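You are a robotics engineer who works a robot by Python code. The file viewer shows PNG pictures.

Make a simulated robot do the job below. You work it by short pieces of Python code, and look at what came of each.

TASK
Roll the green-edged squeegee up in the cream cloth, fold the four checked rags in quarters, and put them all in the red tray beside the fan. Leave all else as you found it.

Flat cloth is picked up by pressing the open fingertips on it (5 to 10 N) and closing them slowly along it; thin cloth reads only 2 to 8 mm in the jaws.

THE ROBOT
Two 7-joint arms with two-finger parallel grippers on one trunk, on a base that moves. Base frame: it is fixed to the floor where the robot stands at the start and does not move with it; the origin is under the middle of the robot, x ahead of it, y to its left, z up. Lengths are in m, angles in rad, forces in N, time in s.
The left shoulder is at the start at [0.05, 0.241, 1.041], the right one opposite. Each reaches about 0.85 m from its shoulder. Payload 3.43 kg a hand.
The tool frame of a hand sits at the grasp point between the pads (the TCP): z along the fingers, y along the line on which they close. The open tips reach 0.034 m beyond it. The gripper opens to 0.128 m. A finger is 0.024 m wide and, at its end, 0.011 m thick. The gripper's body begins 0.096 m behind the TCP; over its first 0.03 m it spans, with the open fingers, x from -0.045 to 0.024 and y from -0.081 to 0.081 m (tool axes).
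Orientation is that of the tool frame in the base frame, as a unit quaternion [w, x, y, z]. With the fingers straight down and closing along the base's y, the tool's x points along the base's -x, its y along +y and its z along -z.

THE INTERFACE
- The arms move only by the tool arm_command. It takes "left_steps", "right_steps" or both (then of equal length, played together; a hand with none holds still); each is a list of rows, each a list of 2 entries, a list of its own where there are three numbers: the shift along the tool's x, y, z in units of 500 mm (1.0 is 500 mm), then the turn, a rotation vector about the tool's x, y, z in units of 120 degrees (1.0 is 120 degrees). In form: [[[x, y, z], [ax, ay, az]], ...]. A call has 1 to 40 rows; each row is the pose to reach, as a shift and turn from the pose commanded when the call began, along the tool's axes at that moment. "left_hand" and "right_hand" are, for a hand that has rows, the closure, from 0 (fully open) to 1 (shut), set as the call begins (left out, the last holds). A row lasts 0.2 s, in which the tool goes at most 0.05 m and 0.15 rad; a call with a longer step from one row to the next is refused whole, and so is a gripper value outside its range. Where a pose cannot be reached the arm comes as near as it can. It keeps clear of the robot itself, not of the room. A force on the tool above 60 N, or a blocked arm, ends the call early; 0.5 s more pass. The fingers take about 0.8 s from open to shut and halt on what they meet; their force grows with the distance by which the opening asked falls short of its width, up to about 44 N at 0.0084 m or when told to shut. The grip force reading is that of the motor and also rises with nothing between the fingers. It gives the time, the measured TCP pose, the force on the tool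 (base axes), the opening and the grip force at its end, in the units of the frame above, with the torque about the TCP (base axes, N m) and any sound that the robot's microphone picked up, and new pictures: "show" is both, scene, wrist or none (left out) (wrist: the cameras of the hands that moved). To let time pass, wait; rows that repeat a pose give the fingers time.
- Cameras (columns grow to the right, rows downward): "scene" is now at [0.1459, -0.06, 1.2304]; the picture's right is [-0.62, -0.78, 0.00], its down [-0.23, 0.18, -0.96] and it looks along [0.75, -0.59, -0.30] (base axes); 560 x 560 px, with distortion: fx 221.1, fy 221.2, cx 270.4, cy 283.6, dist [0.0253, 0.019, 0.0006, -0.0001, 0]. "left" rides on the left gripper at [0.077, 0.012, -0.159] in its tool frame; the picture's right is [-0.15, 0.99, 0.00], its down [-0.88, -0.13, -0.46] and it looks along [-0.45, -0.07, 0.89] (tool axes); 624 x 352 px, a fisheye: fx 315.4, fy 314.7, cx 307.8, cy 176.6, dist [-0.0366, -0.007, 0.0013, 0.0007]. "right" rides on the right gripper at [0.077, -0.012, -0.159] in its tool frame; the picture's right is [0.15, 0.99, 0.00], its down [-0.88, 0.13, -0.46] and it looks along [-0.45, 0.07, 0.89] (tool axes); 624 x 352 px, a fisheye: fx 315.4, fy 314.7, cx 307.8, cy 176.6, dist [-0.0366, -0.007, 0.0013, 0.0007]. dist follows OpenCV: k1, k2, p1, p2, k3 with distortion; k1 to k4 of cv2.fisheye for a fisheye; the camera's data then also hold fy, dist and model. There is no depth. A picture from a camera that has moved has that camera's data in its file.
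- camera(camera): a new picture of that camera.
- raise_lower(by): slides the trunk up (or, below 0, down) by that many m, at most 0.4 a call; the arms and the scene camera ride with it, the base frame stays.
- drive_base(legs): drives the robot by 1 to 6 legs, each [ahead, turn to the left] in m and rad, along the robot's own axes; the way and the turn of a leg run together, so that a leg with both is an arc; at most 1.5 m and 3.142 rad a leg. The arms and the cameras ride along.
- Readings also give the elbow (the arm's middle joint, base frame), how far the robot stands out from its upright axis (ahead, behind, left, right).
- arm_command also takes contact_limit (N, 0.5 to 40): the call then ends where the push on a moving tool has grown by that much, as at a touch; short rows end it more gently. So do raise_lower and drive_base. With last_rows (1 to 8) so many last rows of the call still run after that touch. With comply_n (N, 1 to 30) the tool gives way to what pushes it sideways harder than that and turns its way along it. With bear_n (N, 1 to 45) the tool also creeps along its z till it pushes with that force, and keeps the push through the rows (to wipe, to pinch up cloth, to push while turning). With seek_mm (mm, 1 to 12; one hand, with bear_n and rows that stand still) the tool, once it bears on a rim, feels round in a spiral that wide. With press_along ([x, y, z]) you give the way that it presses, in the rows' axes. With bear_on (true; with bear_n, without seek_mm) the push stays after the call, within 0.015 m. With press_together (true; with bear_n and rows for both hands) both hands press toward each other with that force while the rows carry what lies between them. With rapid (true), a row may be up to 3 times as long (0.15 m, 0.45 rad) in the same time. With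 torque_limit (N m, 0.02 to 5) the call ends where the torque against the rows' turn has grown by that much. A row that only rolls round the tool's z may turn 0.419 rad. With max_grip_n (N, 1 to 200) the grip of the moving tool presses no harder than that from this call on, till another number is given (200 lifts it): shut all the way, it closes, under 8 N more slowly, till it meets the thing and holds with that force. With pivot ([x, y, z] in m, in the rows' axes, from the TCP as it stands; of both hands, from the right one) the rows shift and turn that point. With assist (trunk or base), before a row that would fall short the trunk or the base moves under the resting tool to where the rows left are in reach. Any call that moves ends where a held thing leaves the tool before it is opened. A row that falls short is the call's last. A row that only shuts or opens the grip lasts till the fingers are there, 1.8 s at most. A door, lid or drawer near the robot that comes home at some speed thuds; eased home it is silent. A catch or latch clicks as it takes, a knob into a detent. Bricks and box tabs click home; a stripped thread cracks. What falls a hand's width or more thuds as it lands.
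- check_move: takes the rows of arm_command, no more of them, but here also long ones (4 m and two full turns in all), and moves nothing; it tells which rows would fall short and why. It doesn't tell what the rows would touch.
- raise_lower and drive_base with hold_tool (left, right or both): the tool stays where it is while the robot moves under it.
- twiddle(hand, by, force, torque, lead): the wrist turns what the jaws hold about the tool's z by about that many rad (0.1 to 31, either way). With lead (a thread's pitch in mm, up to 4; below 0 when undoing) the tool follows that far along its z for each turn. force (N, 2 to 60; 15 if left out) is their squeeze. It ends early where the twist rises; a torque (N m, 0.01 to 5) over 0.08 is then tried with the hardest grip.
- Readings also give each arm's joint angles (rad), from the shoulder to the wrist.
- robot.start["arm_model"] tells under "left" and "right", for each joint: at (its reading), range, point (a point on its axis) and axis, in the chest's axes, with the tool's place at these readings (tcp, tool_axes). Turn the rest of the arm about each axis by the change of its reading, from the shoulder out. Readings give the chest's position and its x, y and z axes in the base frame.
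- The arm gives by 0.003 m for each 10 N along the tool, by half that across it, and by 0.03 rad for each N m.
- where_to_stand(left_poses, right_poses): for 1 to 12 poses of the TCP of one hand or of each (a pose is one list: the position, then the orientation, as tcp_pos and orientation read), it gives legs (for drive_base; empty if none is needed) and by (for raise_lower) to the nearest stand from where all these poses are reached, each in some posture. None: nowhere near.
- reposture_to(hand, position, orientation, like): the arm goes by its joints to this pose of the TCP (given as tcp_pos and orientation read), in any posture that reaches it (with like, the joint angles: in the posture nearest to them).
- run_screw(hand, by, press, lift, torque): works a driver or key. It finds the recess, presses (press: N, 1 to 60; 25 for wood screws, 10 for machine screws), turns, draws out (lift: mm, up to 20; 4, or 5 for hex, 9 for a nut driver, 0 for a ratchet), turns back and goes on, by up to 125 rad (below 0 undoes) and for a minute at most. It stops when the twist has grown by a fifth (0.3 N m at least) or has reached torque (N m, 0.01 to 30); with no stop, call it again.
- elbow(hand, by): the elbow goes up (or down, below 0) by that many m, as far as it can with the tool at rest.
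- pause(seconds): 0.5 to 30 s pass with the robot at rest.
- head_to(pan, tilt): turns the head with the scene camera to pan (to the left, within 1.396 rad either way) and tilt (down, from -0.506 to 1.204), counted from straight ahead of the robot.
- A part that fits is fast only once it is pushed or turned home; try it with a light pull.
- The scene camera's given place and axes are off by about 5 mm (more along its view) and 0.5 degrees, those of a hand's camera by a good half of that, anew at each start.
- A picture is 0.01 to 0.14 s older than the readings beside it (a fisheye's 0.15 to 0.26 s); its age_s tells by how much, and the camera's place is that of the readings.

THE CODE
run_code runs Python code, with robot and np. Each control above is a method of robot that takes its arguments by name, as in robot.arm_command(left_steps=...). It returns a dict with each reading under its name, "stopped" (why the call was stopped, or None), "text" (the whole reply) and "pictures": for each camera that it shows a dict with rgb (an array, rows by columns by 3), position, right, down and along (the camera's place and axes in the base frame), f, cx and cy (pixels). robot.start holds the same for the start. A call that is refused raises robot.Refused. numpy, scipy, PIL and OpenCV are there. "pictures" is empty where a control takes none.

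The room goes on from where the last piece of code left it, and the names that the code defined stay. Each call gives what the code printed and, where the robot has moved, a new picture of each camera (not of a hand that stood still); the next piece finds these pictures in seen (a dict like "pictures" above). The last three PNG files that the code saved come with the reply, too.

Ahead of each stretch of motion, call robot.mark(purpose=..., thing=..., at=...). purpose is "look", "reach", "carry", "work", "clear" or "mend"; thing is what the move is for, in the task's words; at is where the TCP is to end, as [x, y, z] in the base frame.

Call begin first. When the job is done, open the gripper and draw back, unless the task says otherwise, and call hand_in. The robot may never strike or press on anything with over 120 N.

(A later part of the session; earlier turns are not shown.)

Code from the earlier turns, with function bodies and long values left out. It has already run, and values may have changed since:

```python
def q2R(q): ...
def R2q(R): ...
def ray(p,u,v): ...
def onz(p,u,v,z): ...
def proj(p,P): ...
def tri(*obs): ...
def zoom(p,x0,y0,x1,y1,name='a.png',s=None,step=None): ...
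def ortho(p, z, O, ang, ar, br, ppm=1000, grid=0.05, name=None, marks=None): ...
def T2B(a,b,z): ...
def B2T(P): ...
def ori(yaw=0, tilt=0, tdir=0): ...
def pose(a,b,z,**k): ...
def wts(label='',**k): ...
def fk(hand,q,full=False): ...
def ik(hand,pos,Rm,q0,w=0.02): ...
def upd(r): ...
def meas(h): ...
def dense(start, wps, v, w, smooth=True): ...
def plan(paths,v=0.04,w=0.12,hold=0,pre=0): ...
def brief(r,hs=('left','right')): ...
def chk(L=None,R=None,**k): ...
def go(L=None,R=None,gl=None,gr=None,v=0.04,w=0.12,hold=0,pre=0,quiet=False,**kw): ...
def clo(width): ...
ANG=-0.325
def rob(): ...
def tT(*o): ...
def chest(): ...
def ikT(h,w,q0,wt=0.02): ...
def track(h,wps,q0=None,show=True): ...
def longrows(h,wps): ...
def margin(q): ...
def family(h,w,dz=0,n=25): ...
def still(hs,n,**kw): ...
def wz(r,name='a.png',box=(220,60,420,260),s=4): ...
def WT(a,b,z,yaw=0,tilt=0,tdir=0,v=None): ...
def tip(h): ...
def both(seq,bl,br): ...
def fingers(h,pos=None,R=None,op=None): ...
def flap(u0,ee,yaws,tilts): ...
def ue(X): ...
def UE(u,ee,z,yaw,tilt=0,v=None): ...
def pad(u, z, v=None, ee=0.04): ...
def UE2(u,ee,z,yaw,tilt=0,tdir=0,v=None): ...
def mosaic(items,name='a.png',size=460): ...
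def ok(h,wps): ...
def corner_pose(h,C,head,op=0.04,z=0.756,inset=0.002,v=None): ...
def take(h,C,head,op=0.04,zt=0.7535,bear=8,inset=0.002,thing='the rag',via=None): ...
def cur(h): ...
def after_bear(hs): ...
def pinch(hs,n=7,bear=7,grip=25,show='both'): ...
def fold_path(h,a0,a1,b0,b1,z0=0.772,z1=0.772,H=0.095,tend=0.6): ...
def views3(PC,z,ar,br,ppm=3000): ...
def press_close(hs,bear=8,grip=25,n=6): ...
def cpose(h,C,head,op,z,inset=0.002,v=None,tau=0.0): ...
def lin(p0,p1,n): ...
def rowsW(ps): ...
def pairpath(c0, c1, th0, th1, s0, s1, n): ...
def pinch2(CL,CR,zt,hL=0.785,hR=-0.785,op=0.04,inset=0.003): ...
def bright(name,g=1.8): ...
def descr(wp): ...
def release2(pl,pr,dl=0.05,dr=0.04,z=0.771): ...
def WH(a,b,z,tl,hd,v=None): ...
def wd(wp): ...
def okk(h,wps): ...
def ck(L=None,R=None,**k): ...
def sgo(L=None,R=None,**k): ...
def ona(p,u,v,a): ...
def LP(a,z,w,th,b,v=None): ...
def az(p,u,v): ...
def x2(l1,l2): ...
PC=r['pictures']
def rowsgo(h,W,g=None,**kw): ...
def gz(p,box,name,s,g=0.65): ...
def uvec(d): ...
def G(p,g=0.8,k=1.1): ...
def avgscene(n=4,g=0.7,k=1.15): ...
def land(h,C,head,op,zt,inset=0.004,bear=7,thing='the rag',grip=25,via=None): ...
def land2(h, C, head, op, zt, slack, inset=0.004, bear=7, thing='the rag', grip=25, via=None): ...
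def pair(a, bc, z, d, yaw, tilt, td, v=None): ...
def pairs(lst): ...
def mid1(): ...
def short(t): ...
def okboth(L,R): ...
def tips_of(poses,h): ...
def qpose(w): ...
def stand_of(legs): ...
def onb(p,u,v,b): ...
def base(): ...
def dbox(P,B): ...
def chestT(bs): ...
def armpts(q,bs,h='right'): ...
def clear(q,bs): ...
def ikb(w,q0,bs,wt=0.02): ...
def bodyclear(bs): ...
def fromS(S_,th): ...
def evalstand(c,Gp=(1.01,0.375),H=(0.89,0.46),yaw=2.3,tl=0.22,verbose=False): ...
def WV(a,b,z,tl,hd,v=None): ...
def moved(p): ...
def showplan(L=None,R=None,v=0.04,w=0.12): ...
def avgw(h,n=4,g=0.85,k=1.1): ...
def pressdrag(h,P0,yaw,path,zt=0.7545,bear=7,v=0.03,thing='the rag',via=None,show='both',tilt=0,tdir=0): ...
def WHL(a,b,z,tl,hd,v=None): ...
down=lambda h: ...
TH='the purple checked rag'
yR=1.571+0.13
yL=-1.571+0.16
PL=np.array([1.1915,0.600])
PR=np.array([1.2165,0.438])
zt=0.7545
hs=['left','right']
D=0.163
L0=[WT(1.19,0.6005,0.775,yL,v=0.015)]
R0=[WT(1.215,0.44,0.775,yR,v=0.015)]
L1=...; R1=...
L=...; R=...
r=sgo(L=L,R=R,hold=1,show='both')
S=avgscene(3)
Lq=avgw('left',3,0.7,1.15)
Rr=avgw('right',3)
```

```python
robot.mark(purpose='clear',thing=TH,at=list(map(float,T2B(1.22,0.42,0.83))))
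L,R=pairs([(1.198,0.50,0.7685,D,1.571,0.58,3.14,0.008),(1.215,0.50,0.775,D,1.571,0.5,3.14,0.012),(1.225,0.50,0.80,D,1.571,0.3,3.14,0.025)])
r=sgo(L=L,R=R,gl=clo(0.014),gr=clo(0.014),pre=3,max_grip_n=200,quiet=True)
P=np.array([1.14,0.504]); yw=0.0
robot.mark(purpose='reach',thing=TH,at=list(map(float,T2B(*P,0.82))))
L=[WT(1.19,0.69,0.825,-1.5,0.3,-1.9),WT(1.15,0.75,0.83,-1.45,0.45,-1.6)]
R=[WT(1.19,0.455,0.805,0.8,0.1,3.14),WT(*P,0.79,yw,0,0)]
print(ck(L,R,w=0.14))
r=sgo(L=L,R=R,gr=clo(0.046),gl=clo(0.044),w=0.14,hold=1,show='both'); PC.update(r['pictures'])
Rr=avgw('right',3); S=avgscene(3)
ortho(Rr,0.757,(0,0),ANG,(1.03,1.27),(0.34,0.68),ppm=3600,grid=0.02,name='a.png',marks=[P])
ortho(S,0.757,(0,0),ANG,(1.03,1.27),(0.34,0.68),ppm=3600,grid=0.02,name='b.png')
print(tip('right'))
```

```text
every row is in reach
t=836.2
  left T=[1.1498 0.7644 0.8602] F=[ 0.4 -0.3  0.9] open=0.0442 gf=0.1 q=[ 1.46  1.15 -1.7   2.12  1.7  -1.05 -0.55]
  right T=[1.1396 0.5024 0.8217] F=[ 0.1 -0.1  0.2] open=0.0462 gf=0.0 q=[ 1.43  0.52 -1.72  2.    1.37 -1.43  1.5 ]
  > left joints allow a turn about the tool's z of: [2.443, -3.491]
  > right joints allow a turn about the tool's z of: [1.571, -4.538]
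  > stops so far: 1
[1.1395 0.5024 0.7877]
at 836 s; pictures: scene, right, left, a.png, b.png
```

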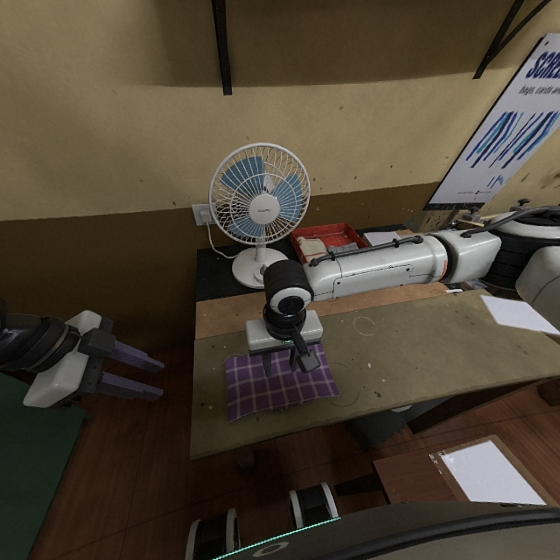

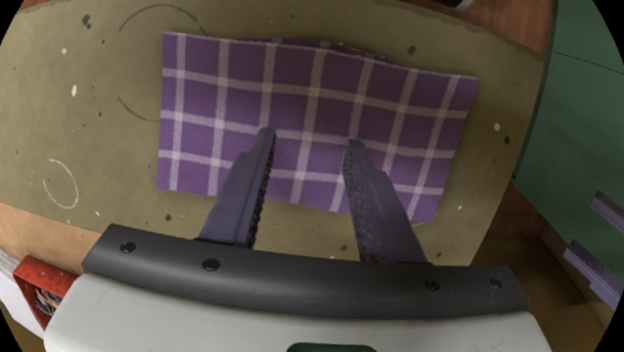

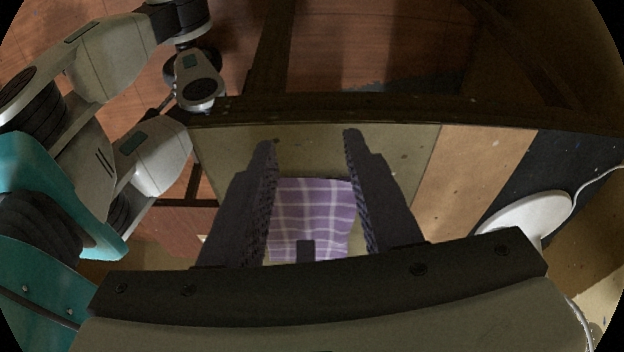

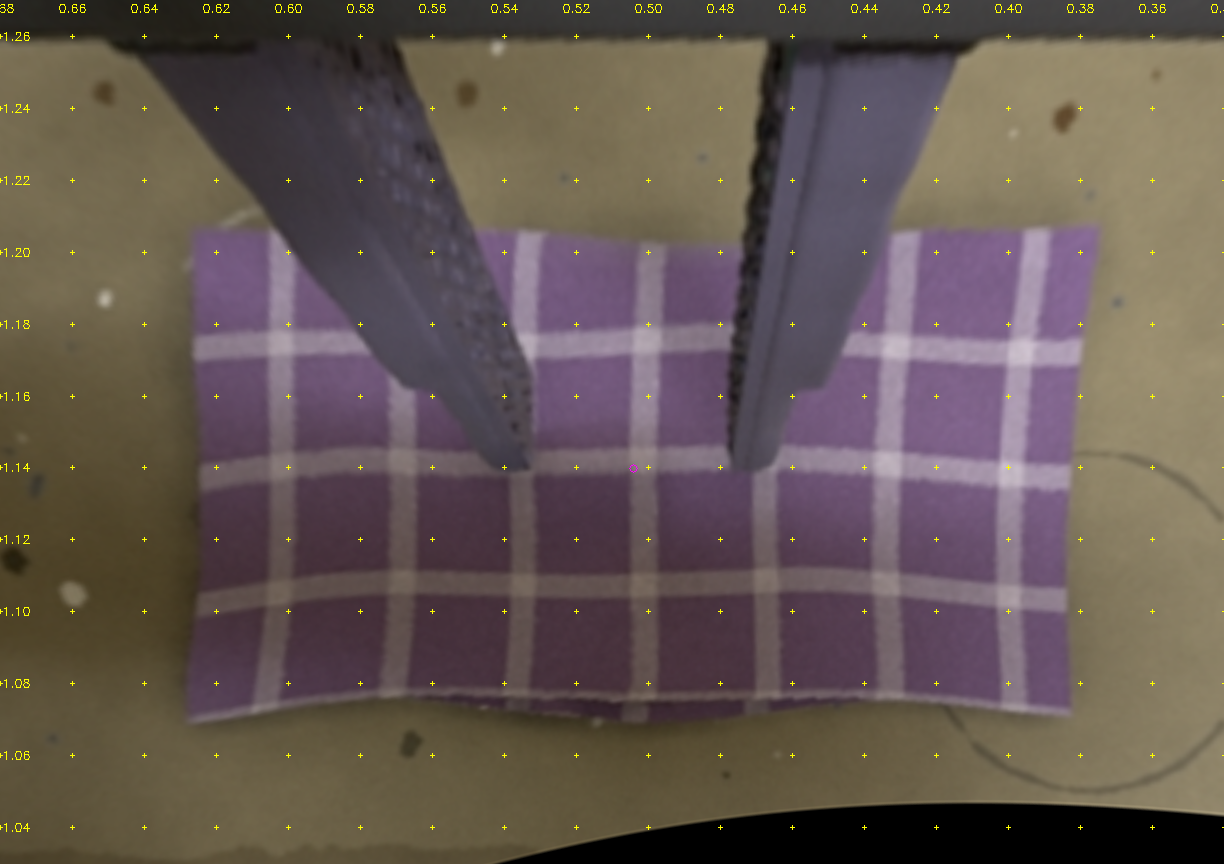

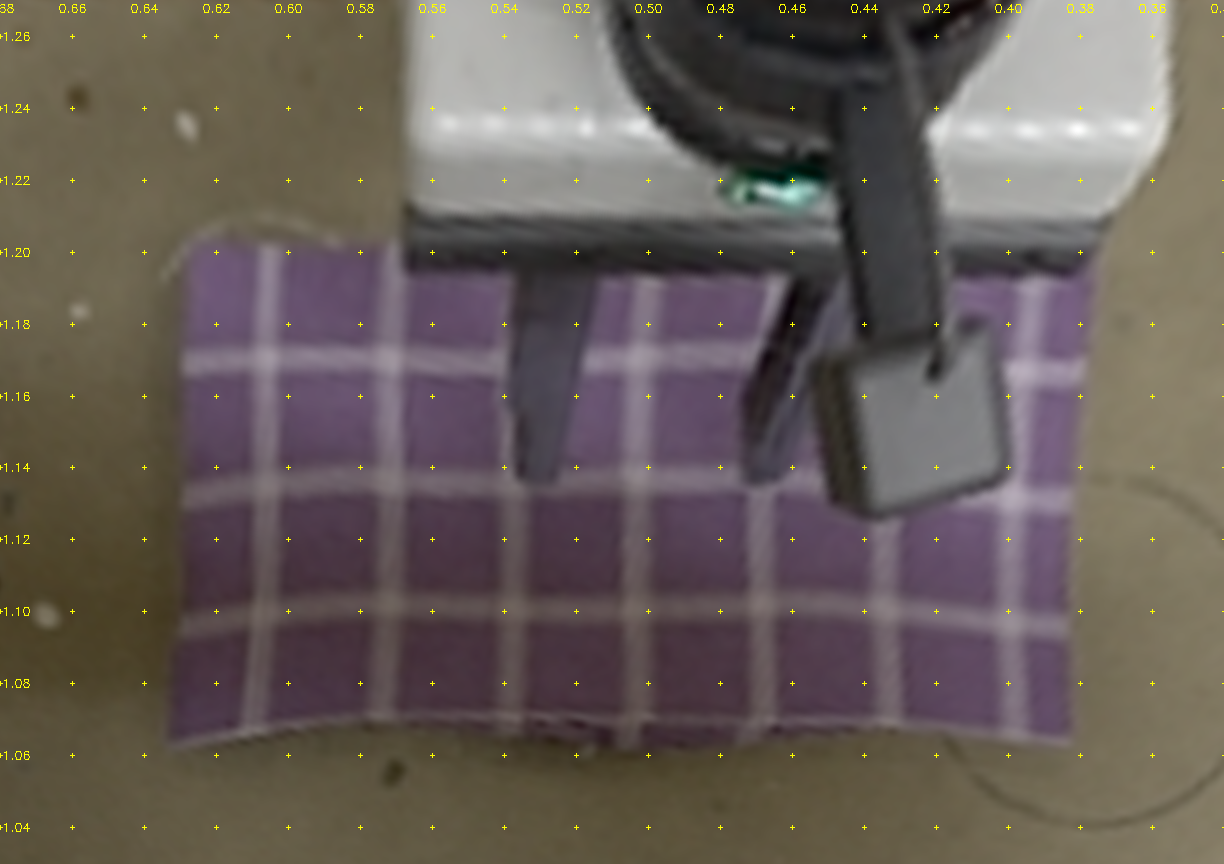

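```python
P=np.array([1.138,0.5035]); zt=0.7552
r=sgo(R=[WT(*P,zt+0.003,yw,v=0.012)],quiet=True); print(tip('right'))
robot.mark(purpose='work',thing=TH,at=list(map(float,T2B(*P,zt+0.034))))
r=pinch(['right'],n=3,bear=9,grip=25); PC.update(r['pictures'])
Rr=avgw('right',3)
ortho(Rr,0.757,(0,0),ANG,(1.03,1.27),(0.34,0.68),ppm=3600,grid=0.02,name='b.png',marks=[P])
```

```text
[1.1366 0.5019 0.7559]
t=838.1
  right T=[1.1375 0.502  0.788 ] F=[-2.5 -1.5 10.6] open=0.0462 gf=0.3 q=[ 1.36  0.51 -1.76  1.97  1.29 -1.38  1.5 ]
  > right joints allow a turn about the tool's z of: [1.571, -4.538]
  > stops so far: 1
t=841.5
  right T=[1.1376 0.5029 0.7881] F=[-1.7  0.2  9.2] open=0.0024 gf=27.1 q=[ 1.36  0.51 -1.75  1.97  1.29 -1.38  1.5 ]
  > right joints allow a turn about the tool's z of: [1.571, -4.538]
  > stops so far: 1
right tip [1.1375 0.5029 0.7541]
at 842 s; pictures: scene, right, b.png
```

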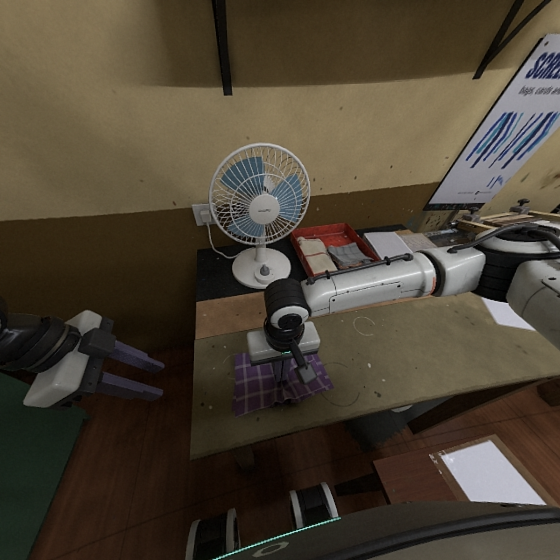

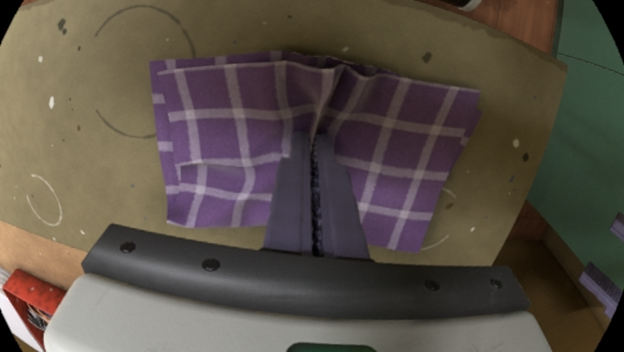

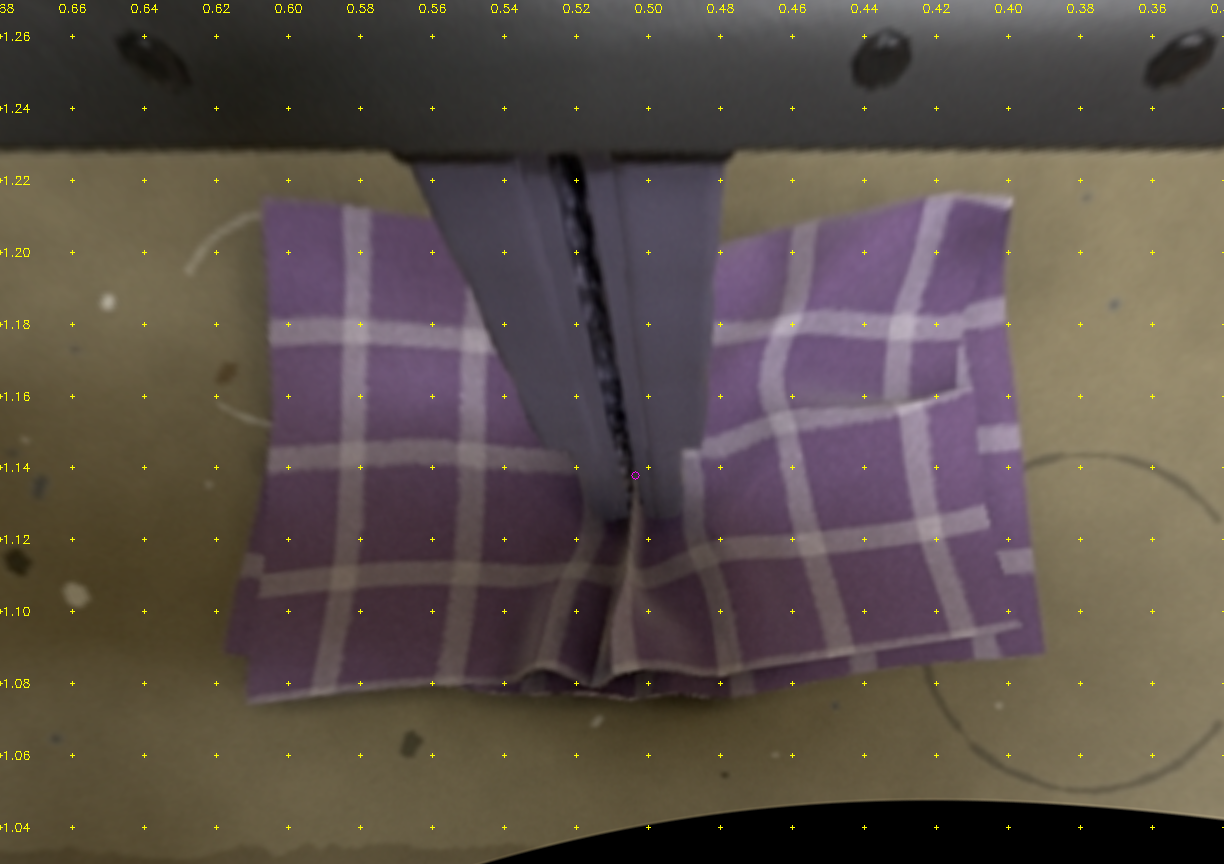

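```python
robot.mark(purpose='mend',thing=TH,at=list(map(float,T2B(*P,zt+0.034))))
r=still(['right'],4,bear_n=6,max_grip_n=200,right_hand=clo(0.046)); after_bear(['right'])
r=sgo(R=[WT(*P,zt+0.012,yw,v=0.012)],quiet=True)
r=still(['right'],1,right_hand=clo(0.058),show='wrist'); PC.update(r['pictures'])
Rr=avgw('right',3)
ortho(Rr,0.757,(0,0),ANG,(1.03,1.27),(0.34,0.68),ppm=3600,grid=0.02,name='b.png',marks=[P])
print(tip('right'))
```

```text
t=842.9
  right T=[1.1377 0.5034 0.7881] F=[ 0.8 -0.2  5.4] open=0.0453 gf=0.1 q=[ 1.36  0.5  -1.75  1.97  1.29 -1.39  1.5 ]
  > right joints allow a turn about the tool's z of: [1.571, -4.538]
  > stops so far: 1
t=844.6
  right T=[1.1375 0.5022 0.8005] F=[-0.6  0.2 -2.6] open=0.0579 gf=0.0 q=[ 1.38  0.51 -1.74  1.99  1.32 -1.41  1.51]
  > right joints allow a turn about the tool's z of: [1.571, -4.538]
  > stops so far: 1
[1.1373 0.5022 0.7665]
at 845 s; pictures: scene, right, b.png
```

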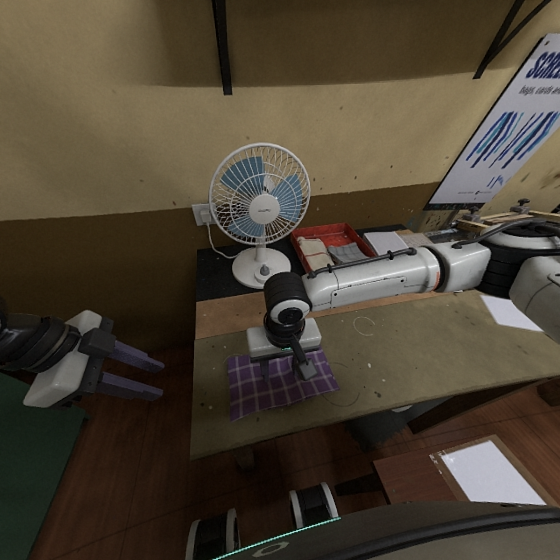

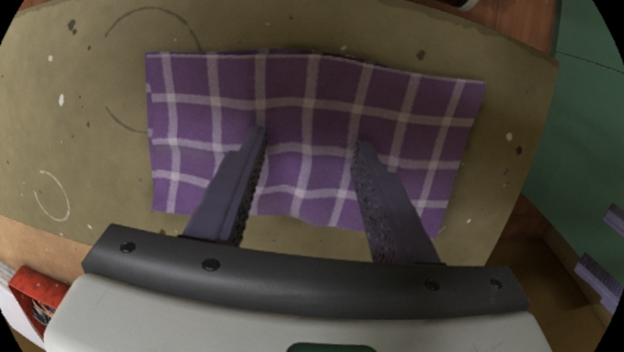

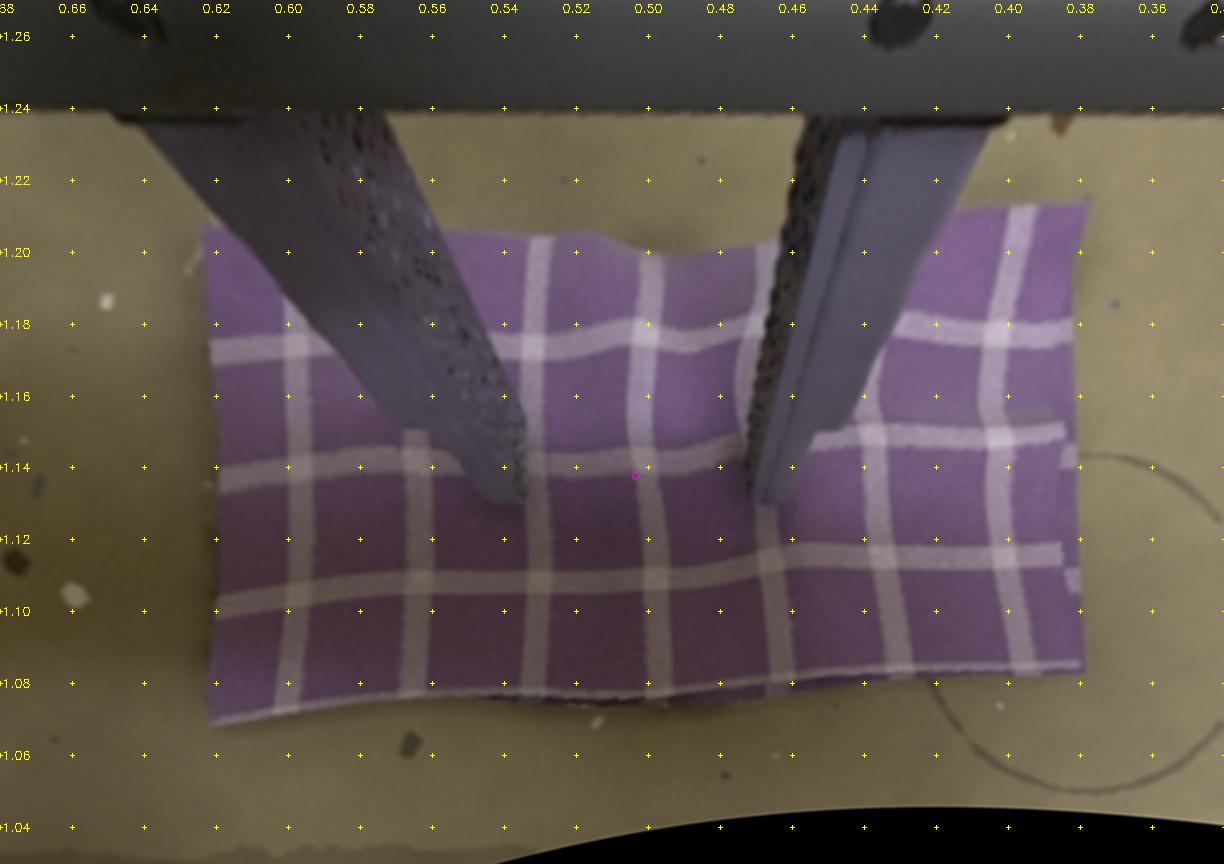

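```python
P=np.array([1.141,0.501]); yw=0.03
r=sgo(R=[WT(*P,zt+0.003,yw,v=0.012)],quiet=True); print(tip('right'))
robot.mark(purpose='work',thing=TH,at=list(map(float,T2B(*P,zt+0.034))))
r=pinch(['right'],n=3,bear=6.5,grip=25); PC.update(r['pictures'])
Rr=avgw('right',3)
ortho(Rr,0.757,(0,0),ANG,(1.03,1.27),(0.34,0.68),ppm=3600,grid=0.02,name='b.png',marks=[P])
zoom(Rr,230,30,410,170,'a.png',7)
```

```text
[1.1398 0.4996 0.7575]
t=846.0
  right T=[1.1402 0.4996 0.788 ] F=[-0.2  0.   7. ] open=0.0579 gf=0.4 q=[ 1.36  0.51 -1.75  1.96  1.29 -1.39  1.46]
  > right joints allow a turn about the tool's z of: [1.571, -4.538]
  > stops so far: 1
t=849.4
  right T=[1.1408 0.4999 0.7881] F=[ 0.4 -0.5  6.7] open=0.0114 gf=25.4 q=[ 1.36  0.52 -1.75  1.97  1.28 -1.39  1.46]
  > right joints allow a turn about the tool's z of: [1.571, -4.538]
  > stops so far: 1
right tip [1.1409 0.5    0.7541]
at 849 s; pictures: scene, right, b.png, a.png
```

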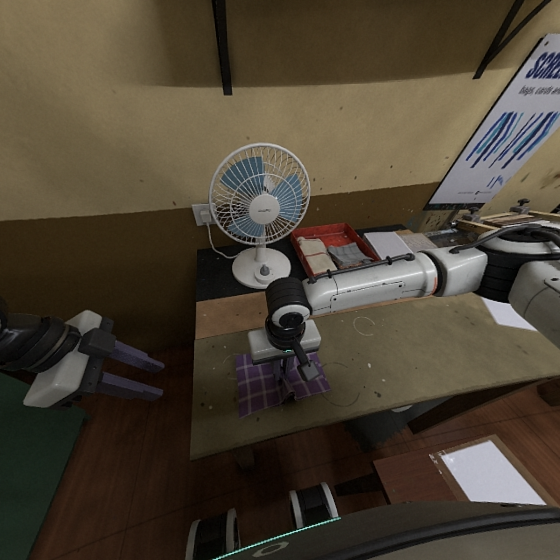

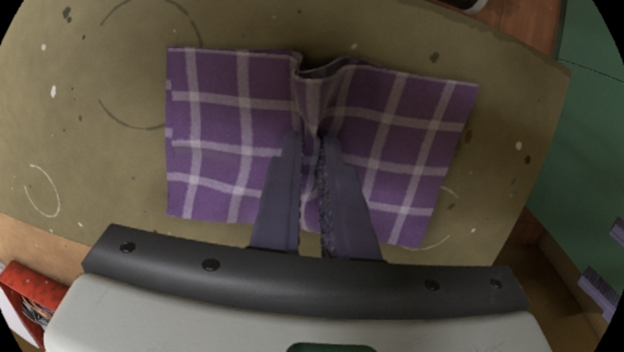

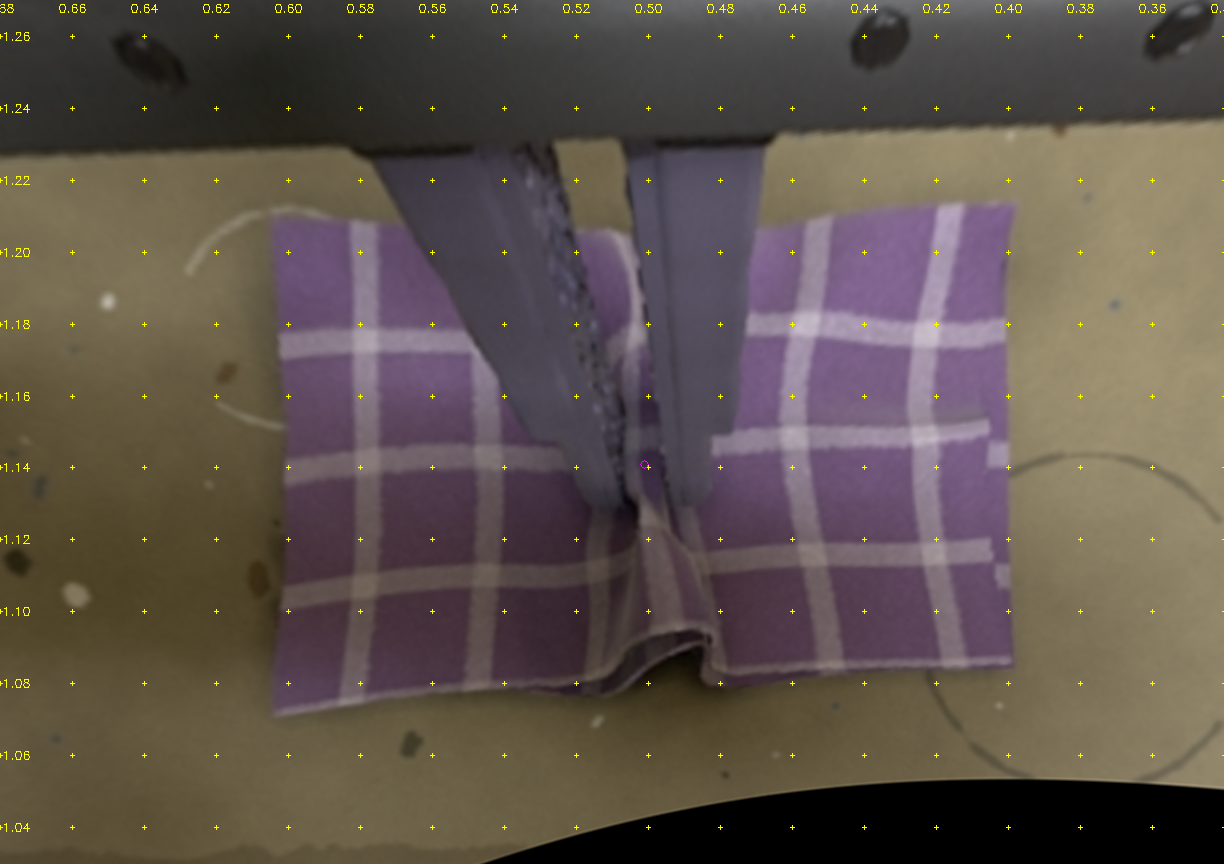

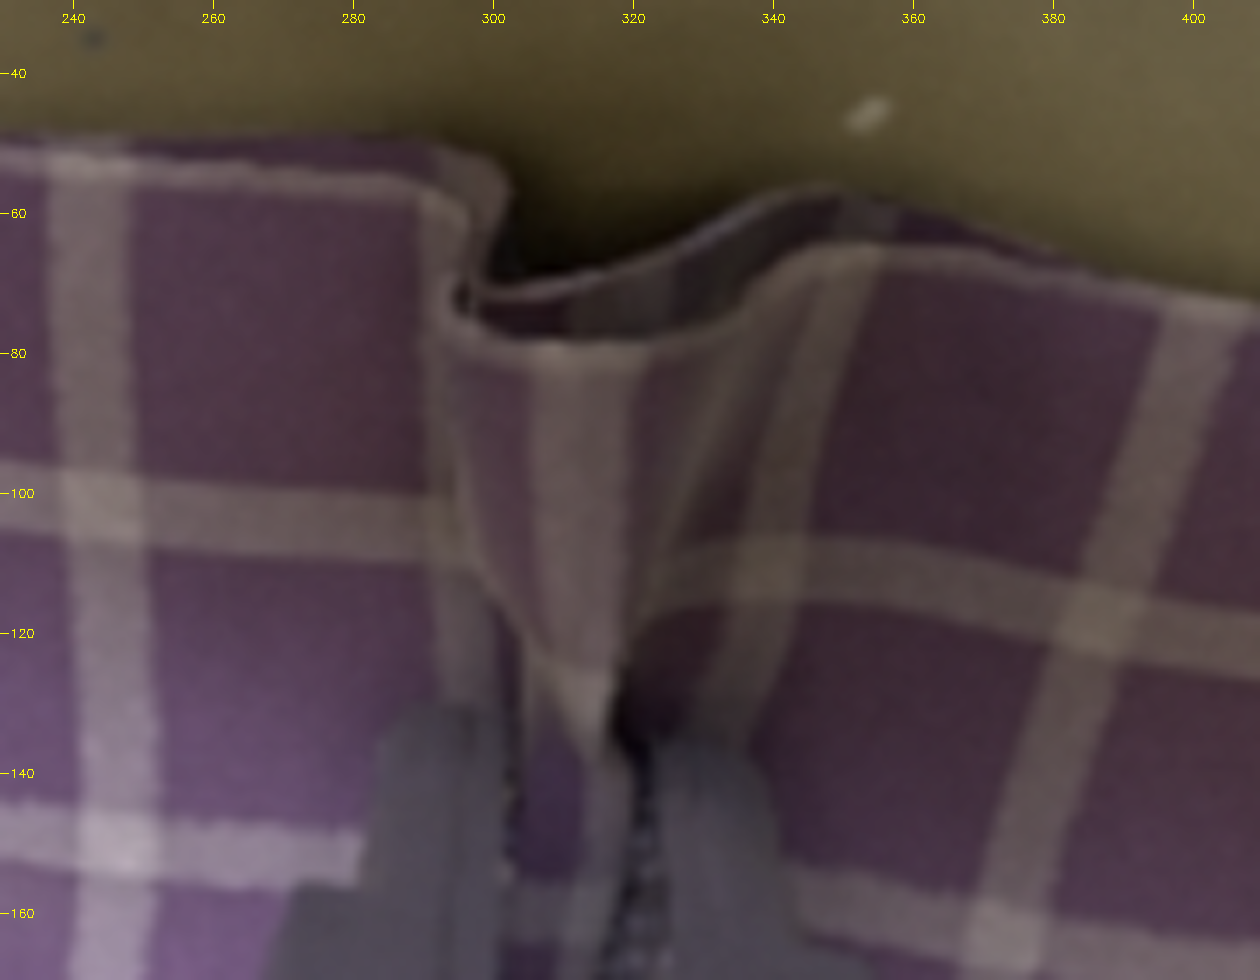

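```python
r=still(['right'],3,bear_n=4,max_grip_n=44,right_hand=1.0,show='wrist'); after_bear(['right']); PC.update(r['pictures'])
Rr=avgw('right',3)
zoom(Rr,230,30,410,190,'a.png',6)
```

```text
t=850.7
  right T=[1.1407 0.4999 0.7882] F=[-1.2 -0.5  2.2] open=0.0095 gf=44.0 q=[ 1.36  0.52 -1.75  1.97  1.28 -1.39  1.46]
  > right joints allow a turn about the tool's z of: [1.571, -4.538]
  > stops so far: 1
at 851 s; pictures: scene, a.png
```

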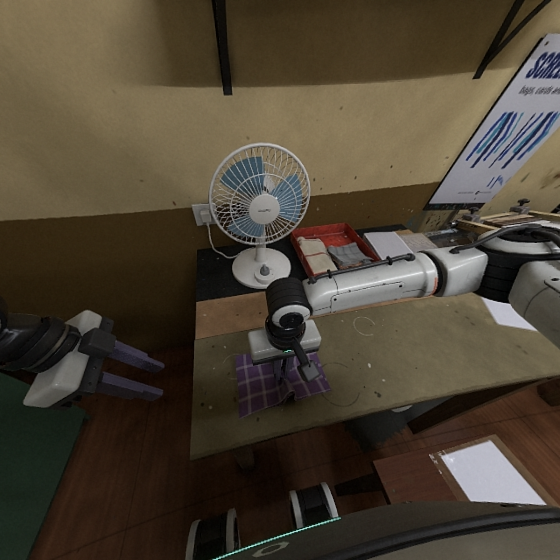

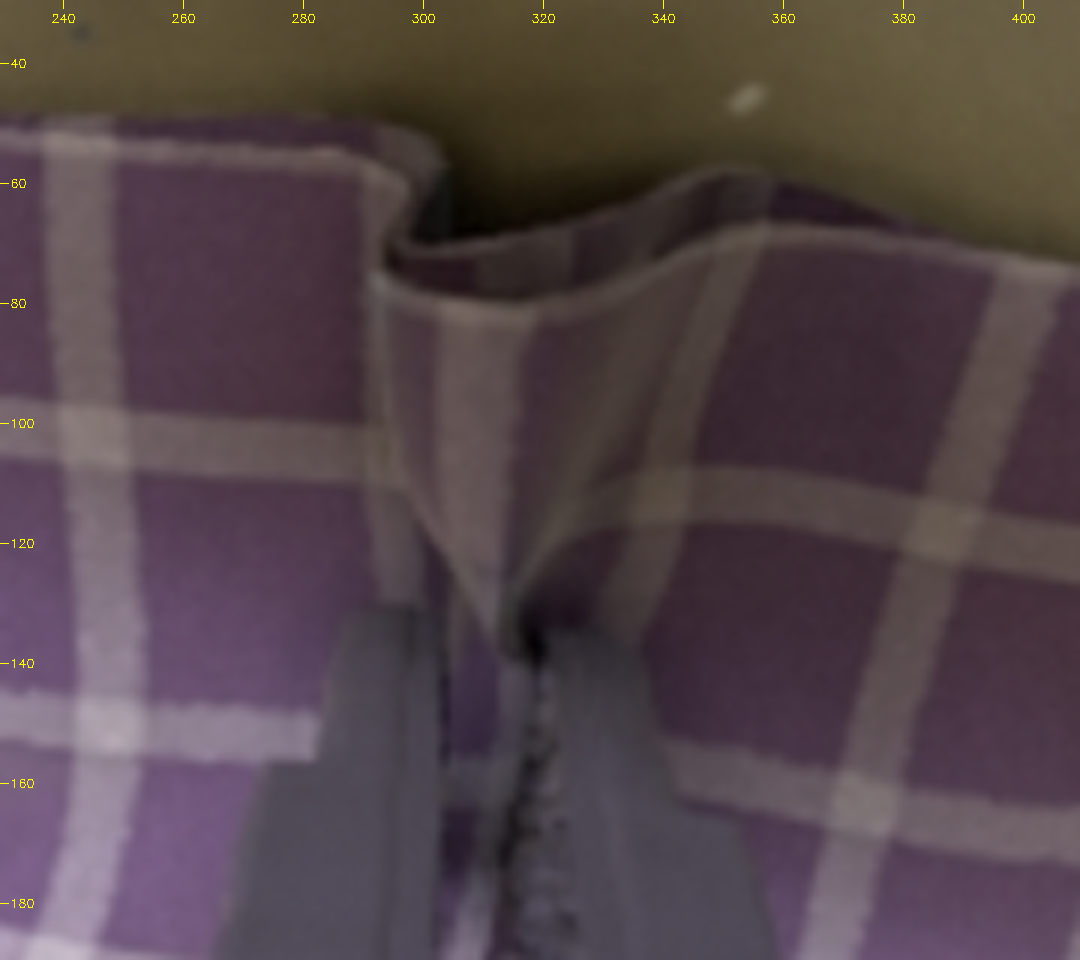

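```python
robot.mark(purpose='work',thing=TH,at=list(map(float,T2B(*P,0.85))))
r=sgo(R=[WT(1.141,0.50,0.81,yw,v=0.015)],hold=1,max_grip_n=30,gr=1.0,show='both'); PC.update(r['pictures'])
Rr=avgw('right',3); Lq=avgw('left',3,0.7,1.15); S=avgscene(3)
zoom(Rr,170,20,470,240,'a.png',4)
zoom(Lq,240,150,400,280,'b.png',6)
zoom(S,220,330,350,430,'c.png',8)
```

```text
t=852.2
  right T=[1.141  0.499  0.8452] F=[-0.9  0.9 -1.3] open=0.0110 gf=27.5 q=[ 1.45  0.54 -1.66  2.03  1.41 -1.48  1.46]
  > right joints allow a turn about the tool's z of: [1.571, -4.363]
  > stops so far: 1
at 852 s; pictures: scene, right, a.png, b.png, c.png
```

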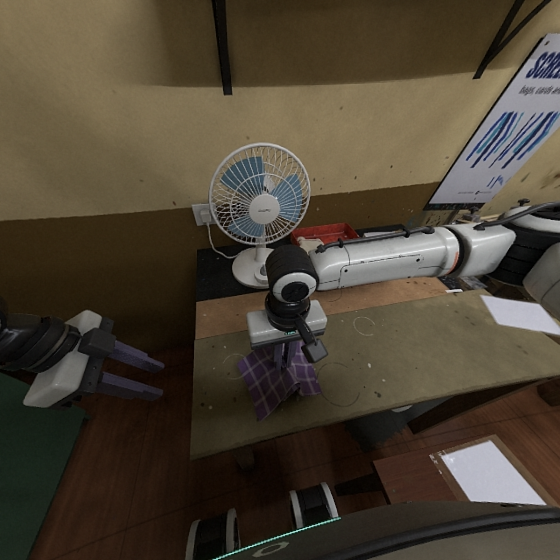

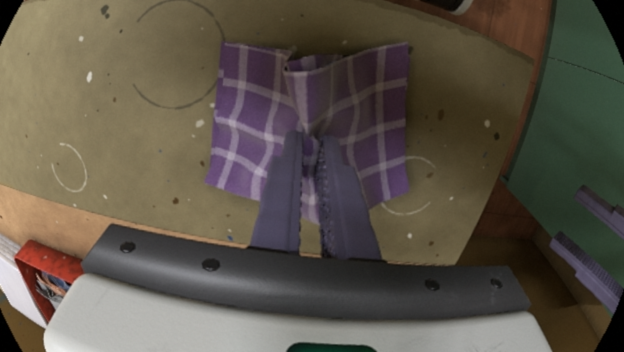

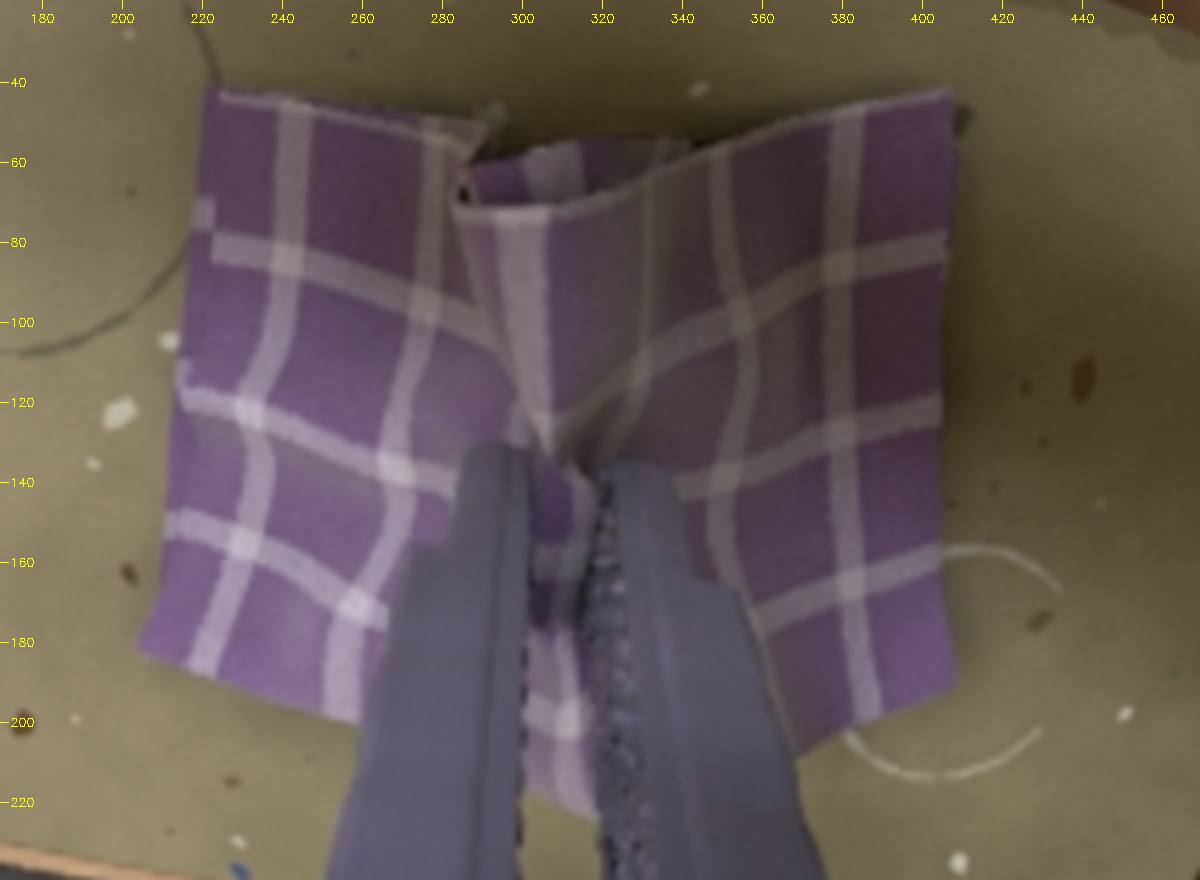

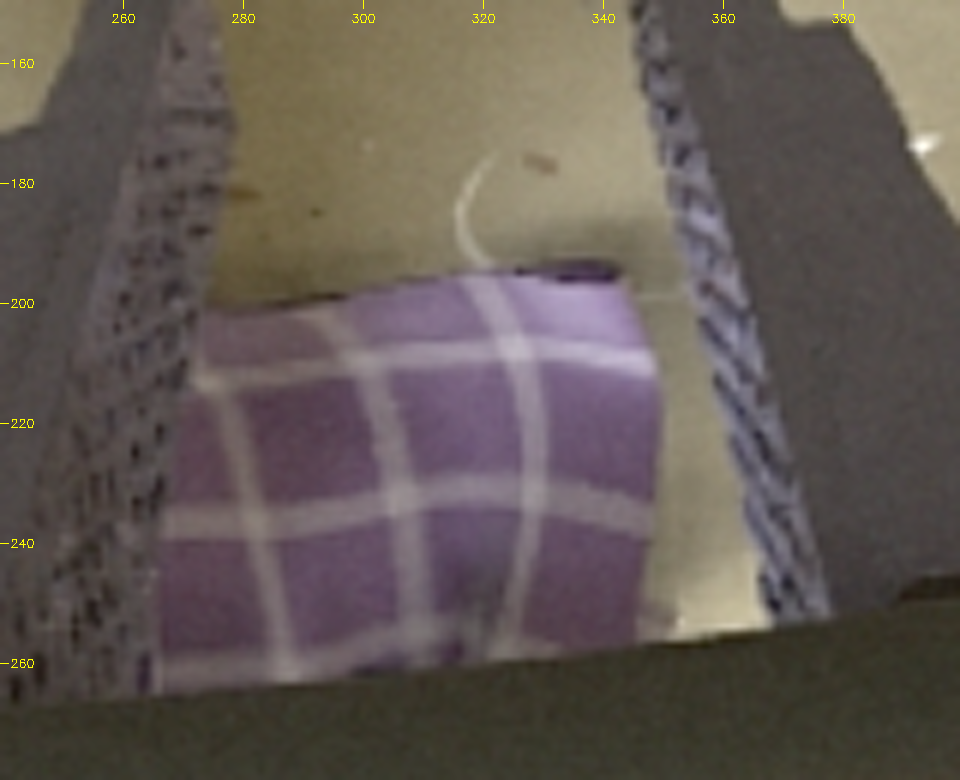

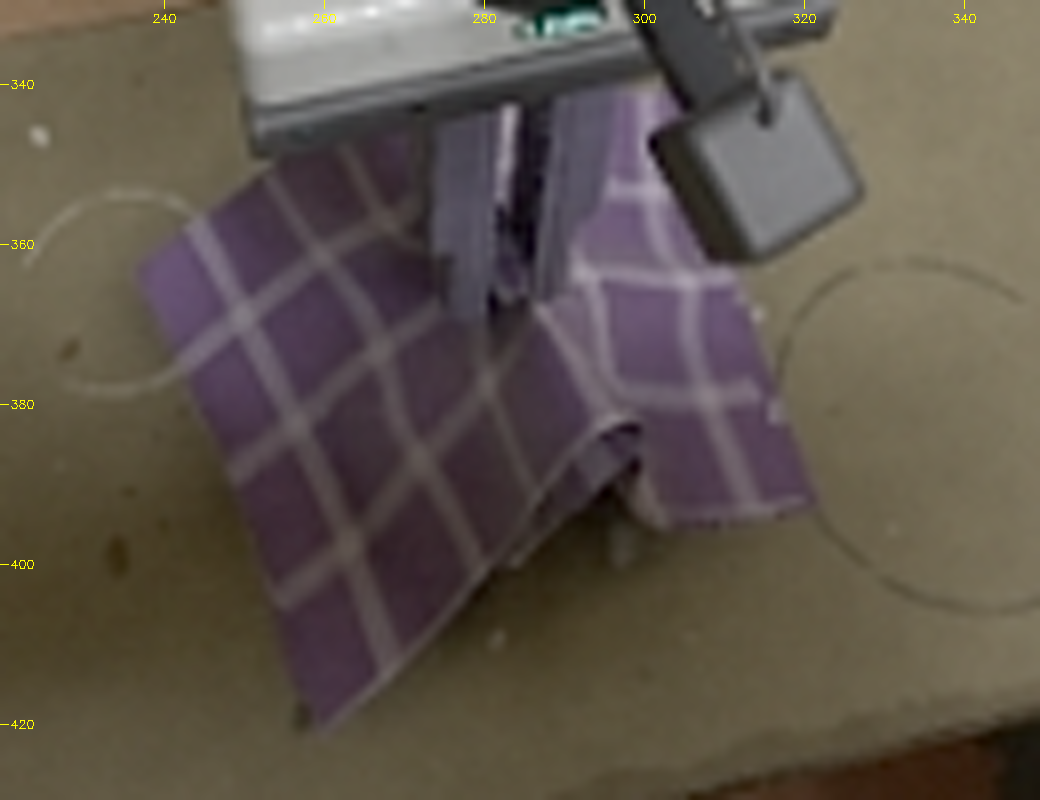

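```python
robot.mark(purpose='work',thing=TH,at=list(map(float,T2B(1.0,0.345,0.92))))
W=[WT(1.141,0.50,0.88,yw,v=0.025),WT(1.09,0.425,0.892,0.85,0.15,2.6,v=0.03),WT(1.0,0.345,0.885,1.571,0.4,3.1,v=0.03)]
r=sgo(R=W,quiet=True); print(r['right_opening'])
robot.mark(purpose='work',thing=TH,at=list(map(float,T2B(1.17,0.36,0.795))))
W=[WT(0.99,0.33,0.85,1.4,.4,3.0,v=0.025),WT(0.992,0.325,0.80,1.3,.45,2.9,v=0.02),WT(1.028,0.337,0.780,1.35,.5,2.95,v=0.015),WT(1.055,0.347,0.775,1.45,.5,3.03,v=0.015),WT(1.085,0.35,0.773,1.571,.5,3.14,v=0.015),WT(1.12,0.355,0.771,1.571,.55,3.14,v=0.017),WT(1.152,0.36,0.770,1.571,.6,3.14,v=0.017)]
r=sgo(R=W,hold=1,show='both'); PC.update(r['pictures'])
S=avgscene(); Rr=avgw('right',3)
ortho(S,0.757,(0,0),ANG,(0.98,1.24),(0.24,0.48),ppm=3600,grid=0.02,name='a.png')
zoom(Rr,220,20,480,240,'c.png',5)
```

```text
0.0106
t=860.6
  right T=[1.1702 0.3596 0.7988] F=[-1.6  0.3 -1.7] open=0.0106 gf=25.6 q=[ 1.27  0.63 -1.58  1.34  1.78 -1.78 -0.84]
  > right joints allow a turn about the tool's z of: [3.84, -2.094]
  > stops so far: 1
at 861 s; pictures: scene, right, a.png, c.png
```

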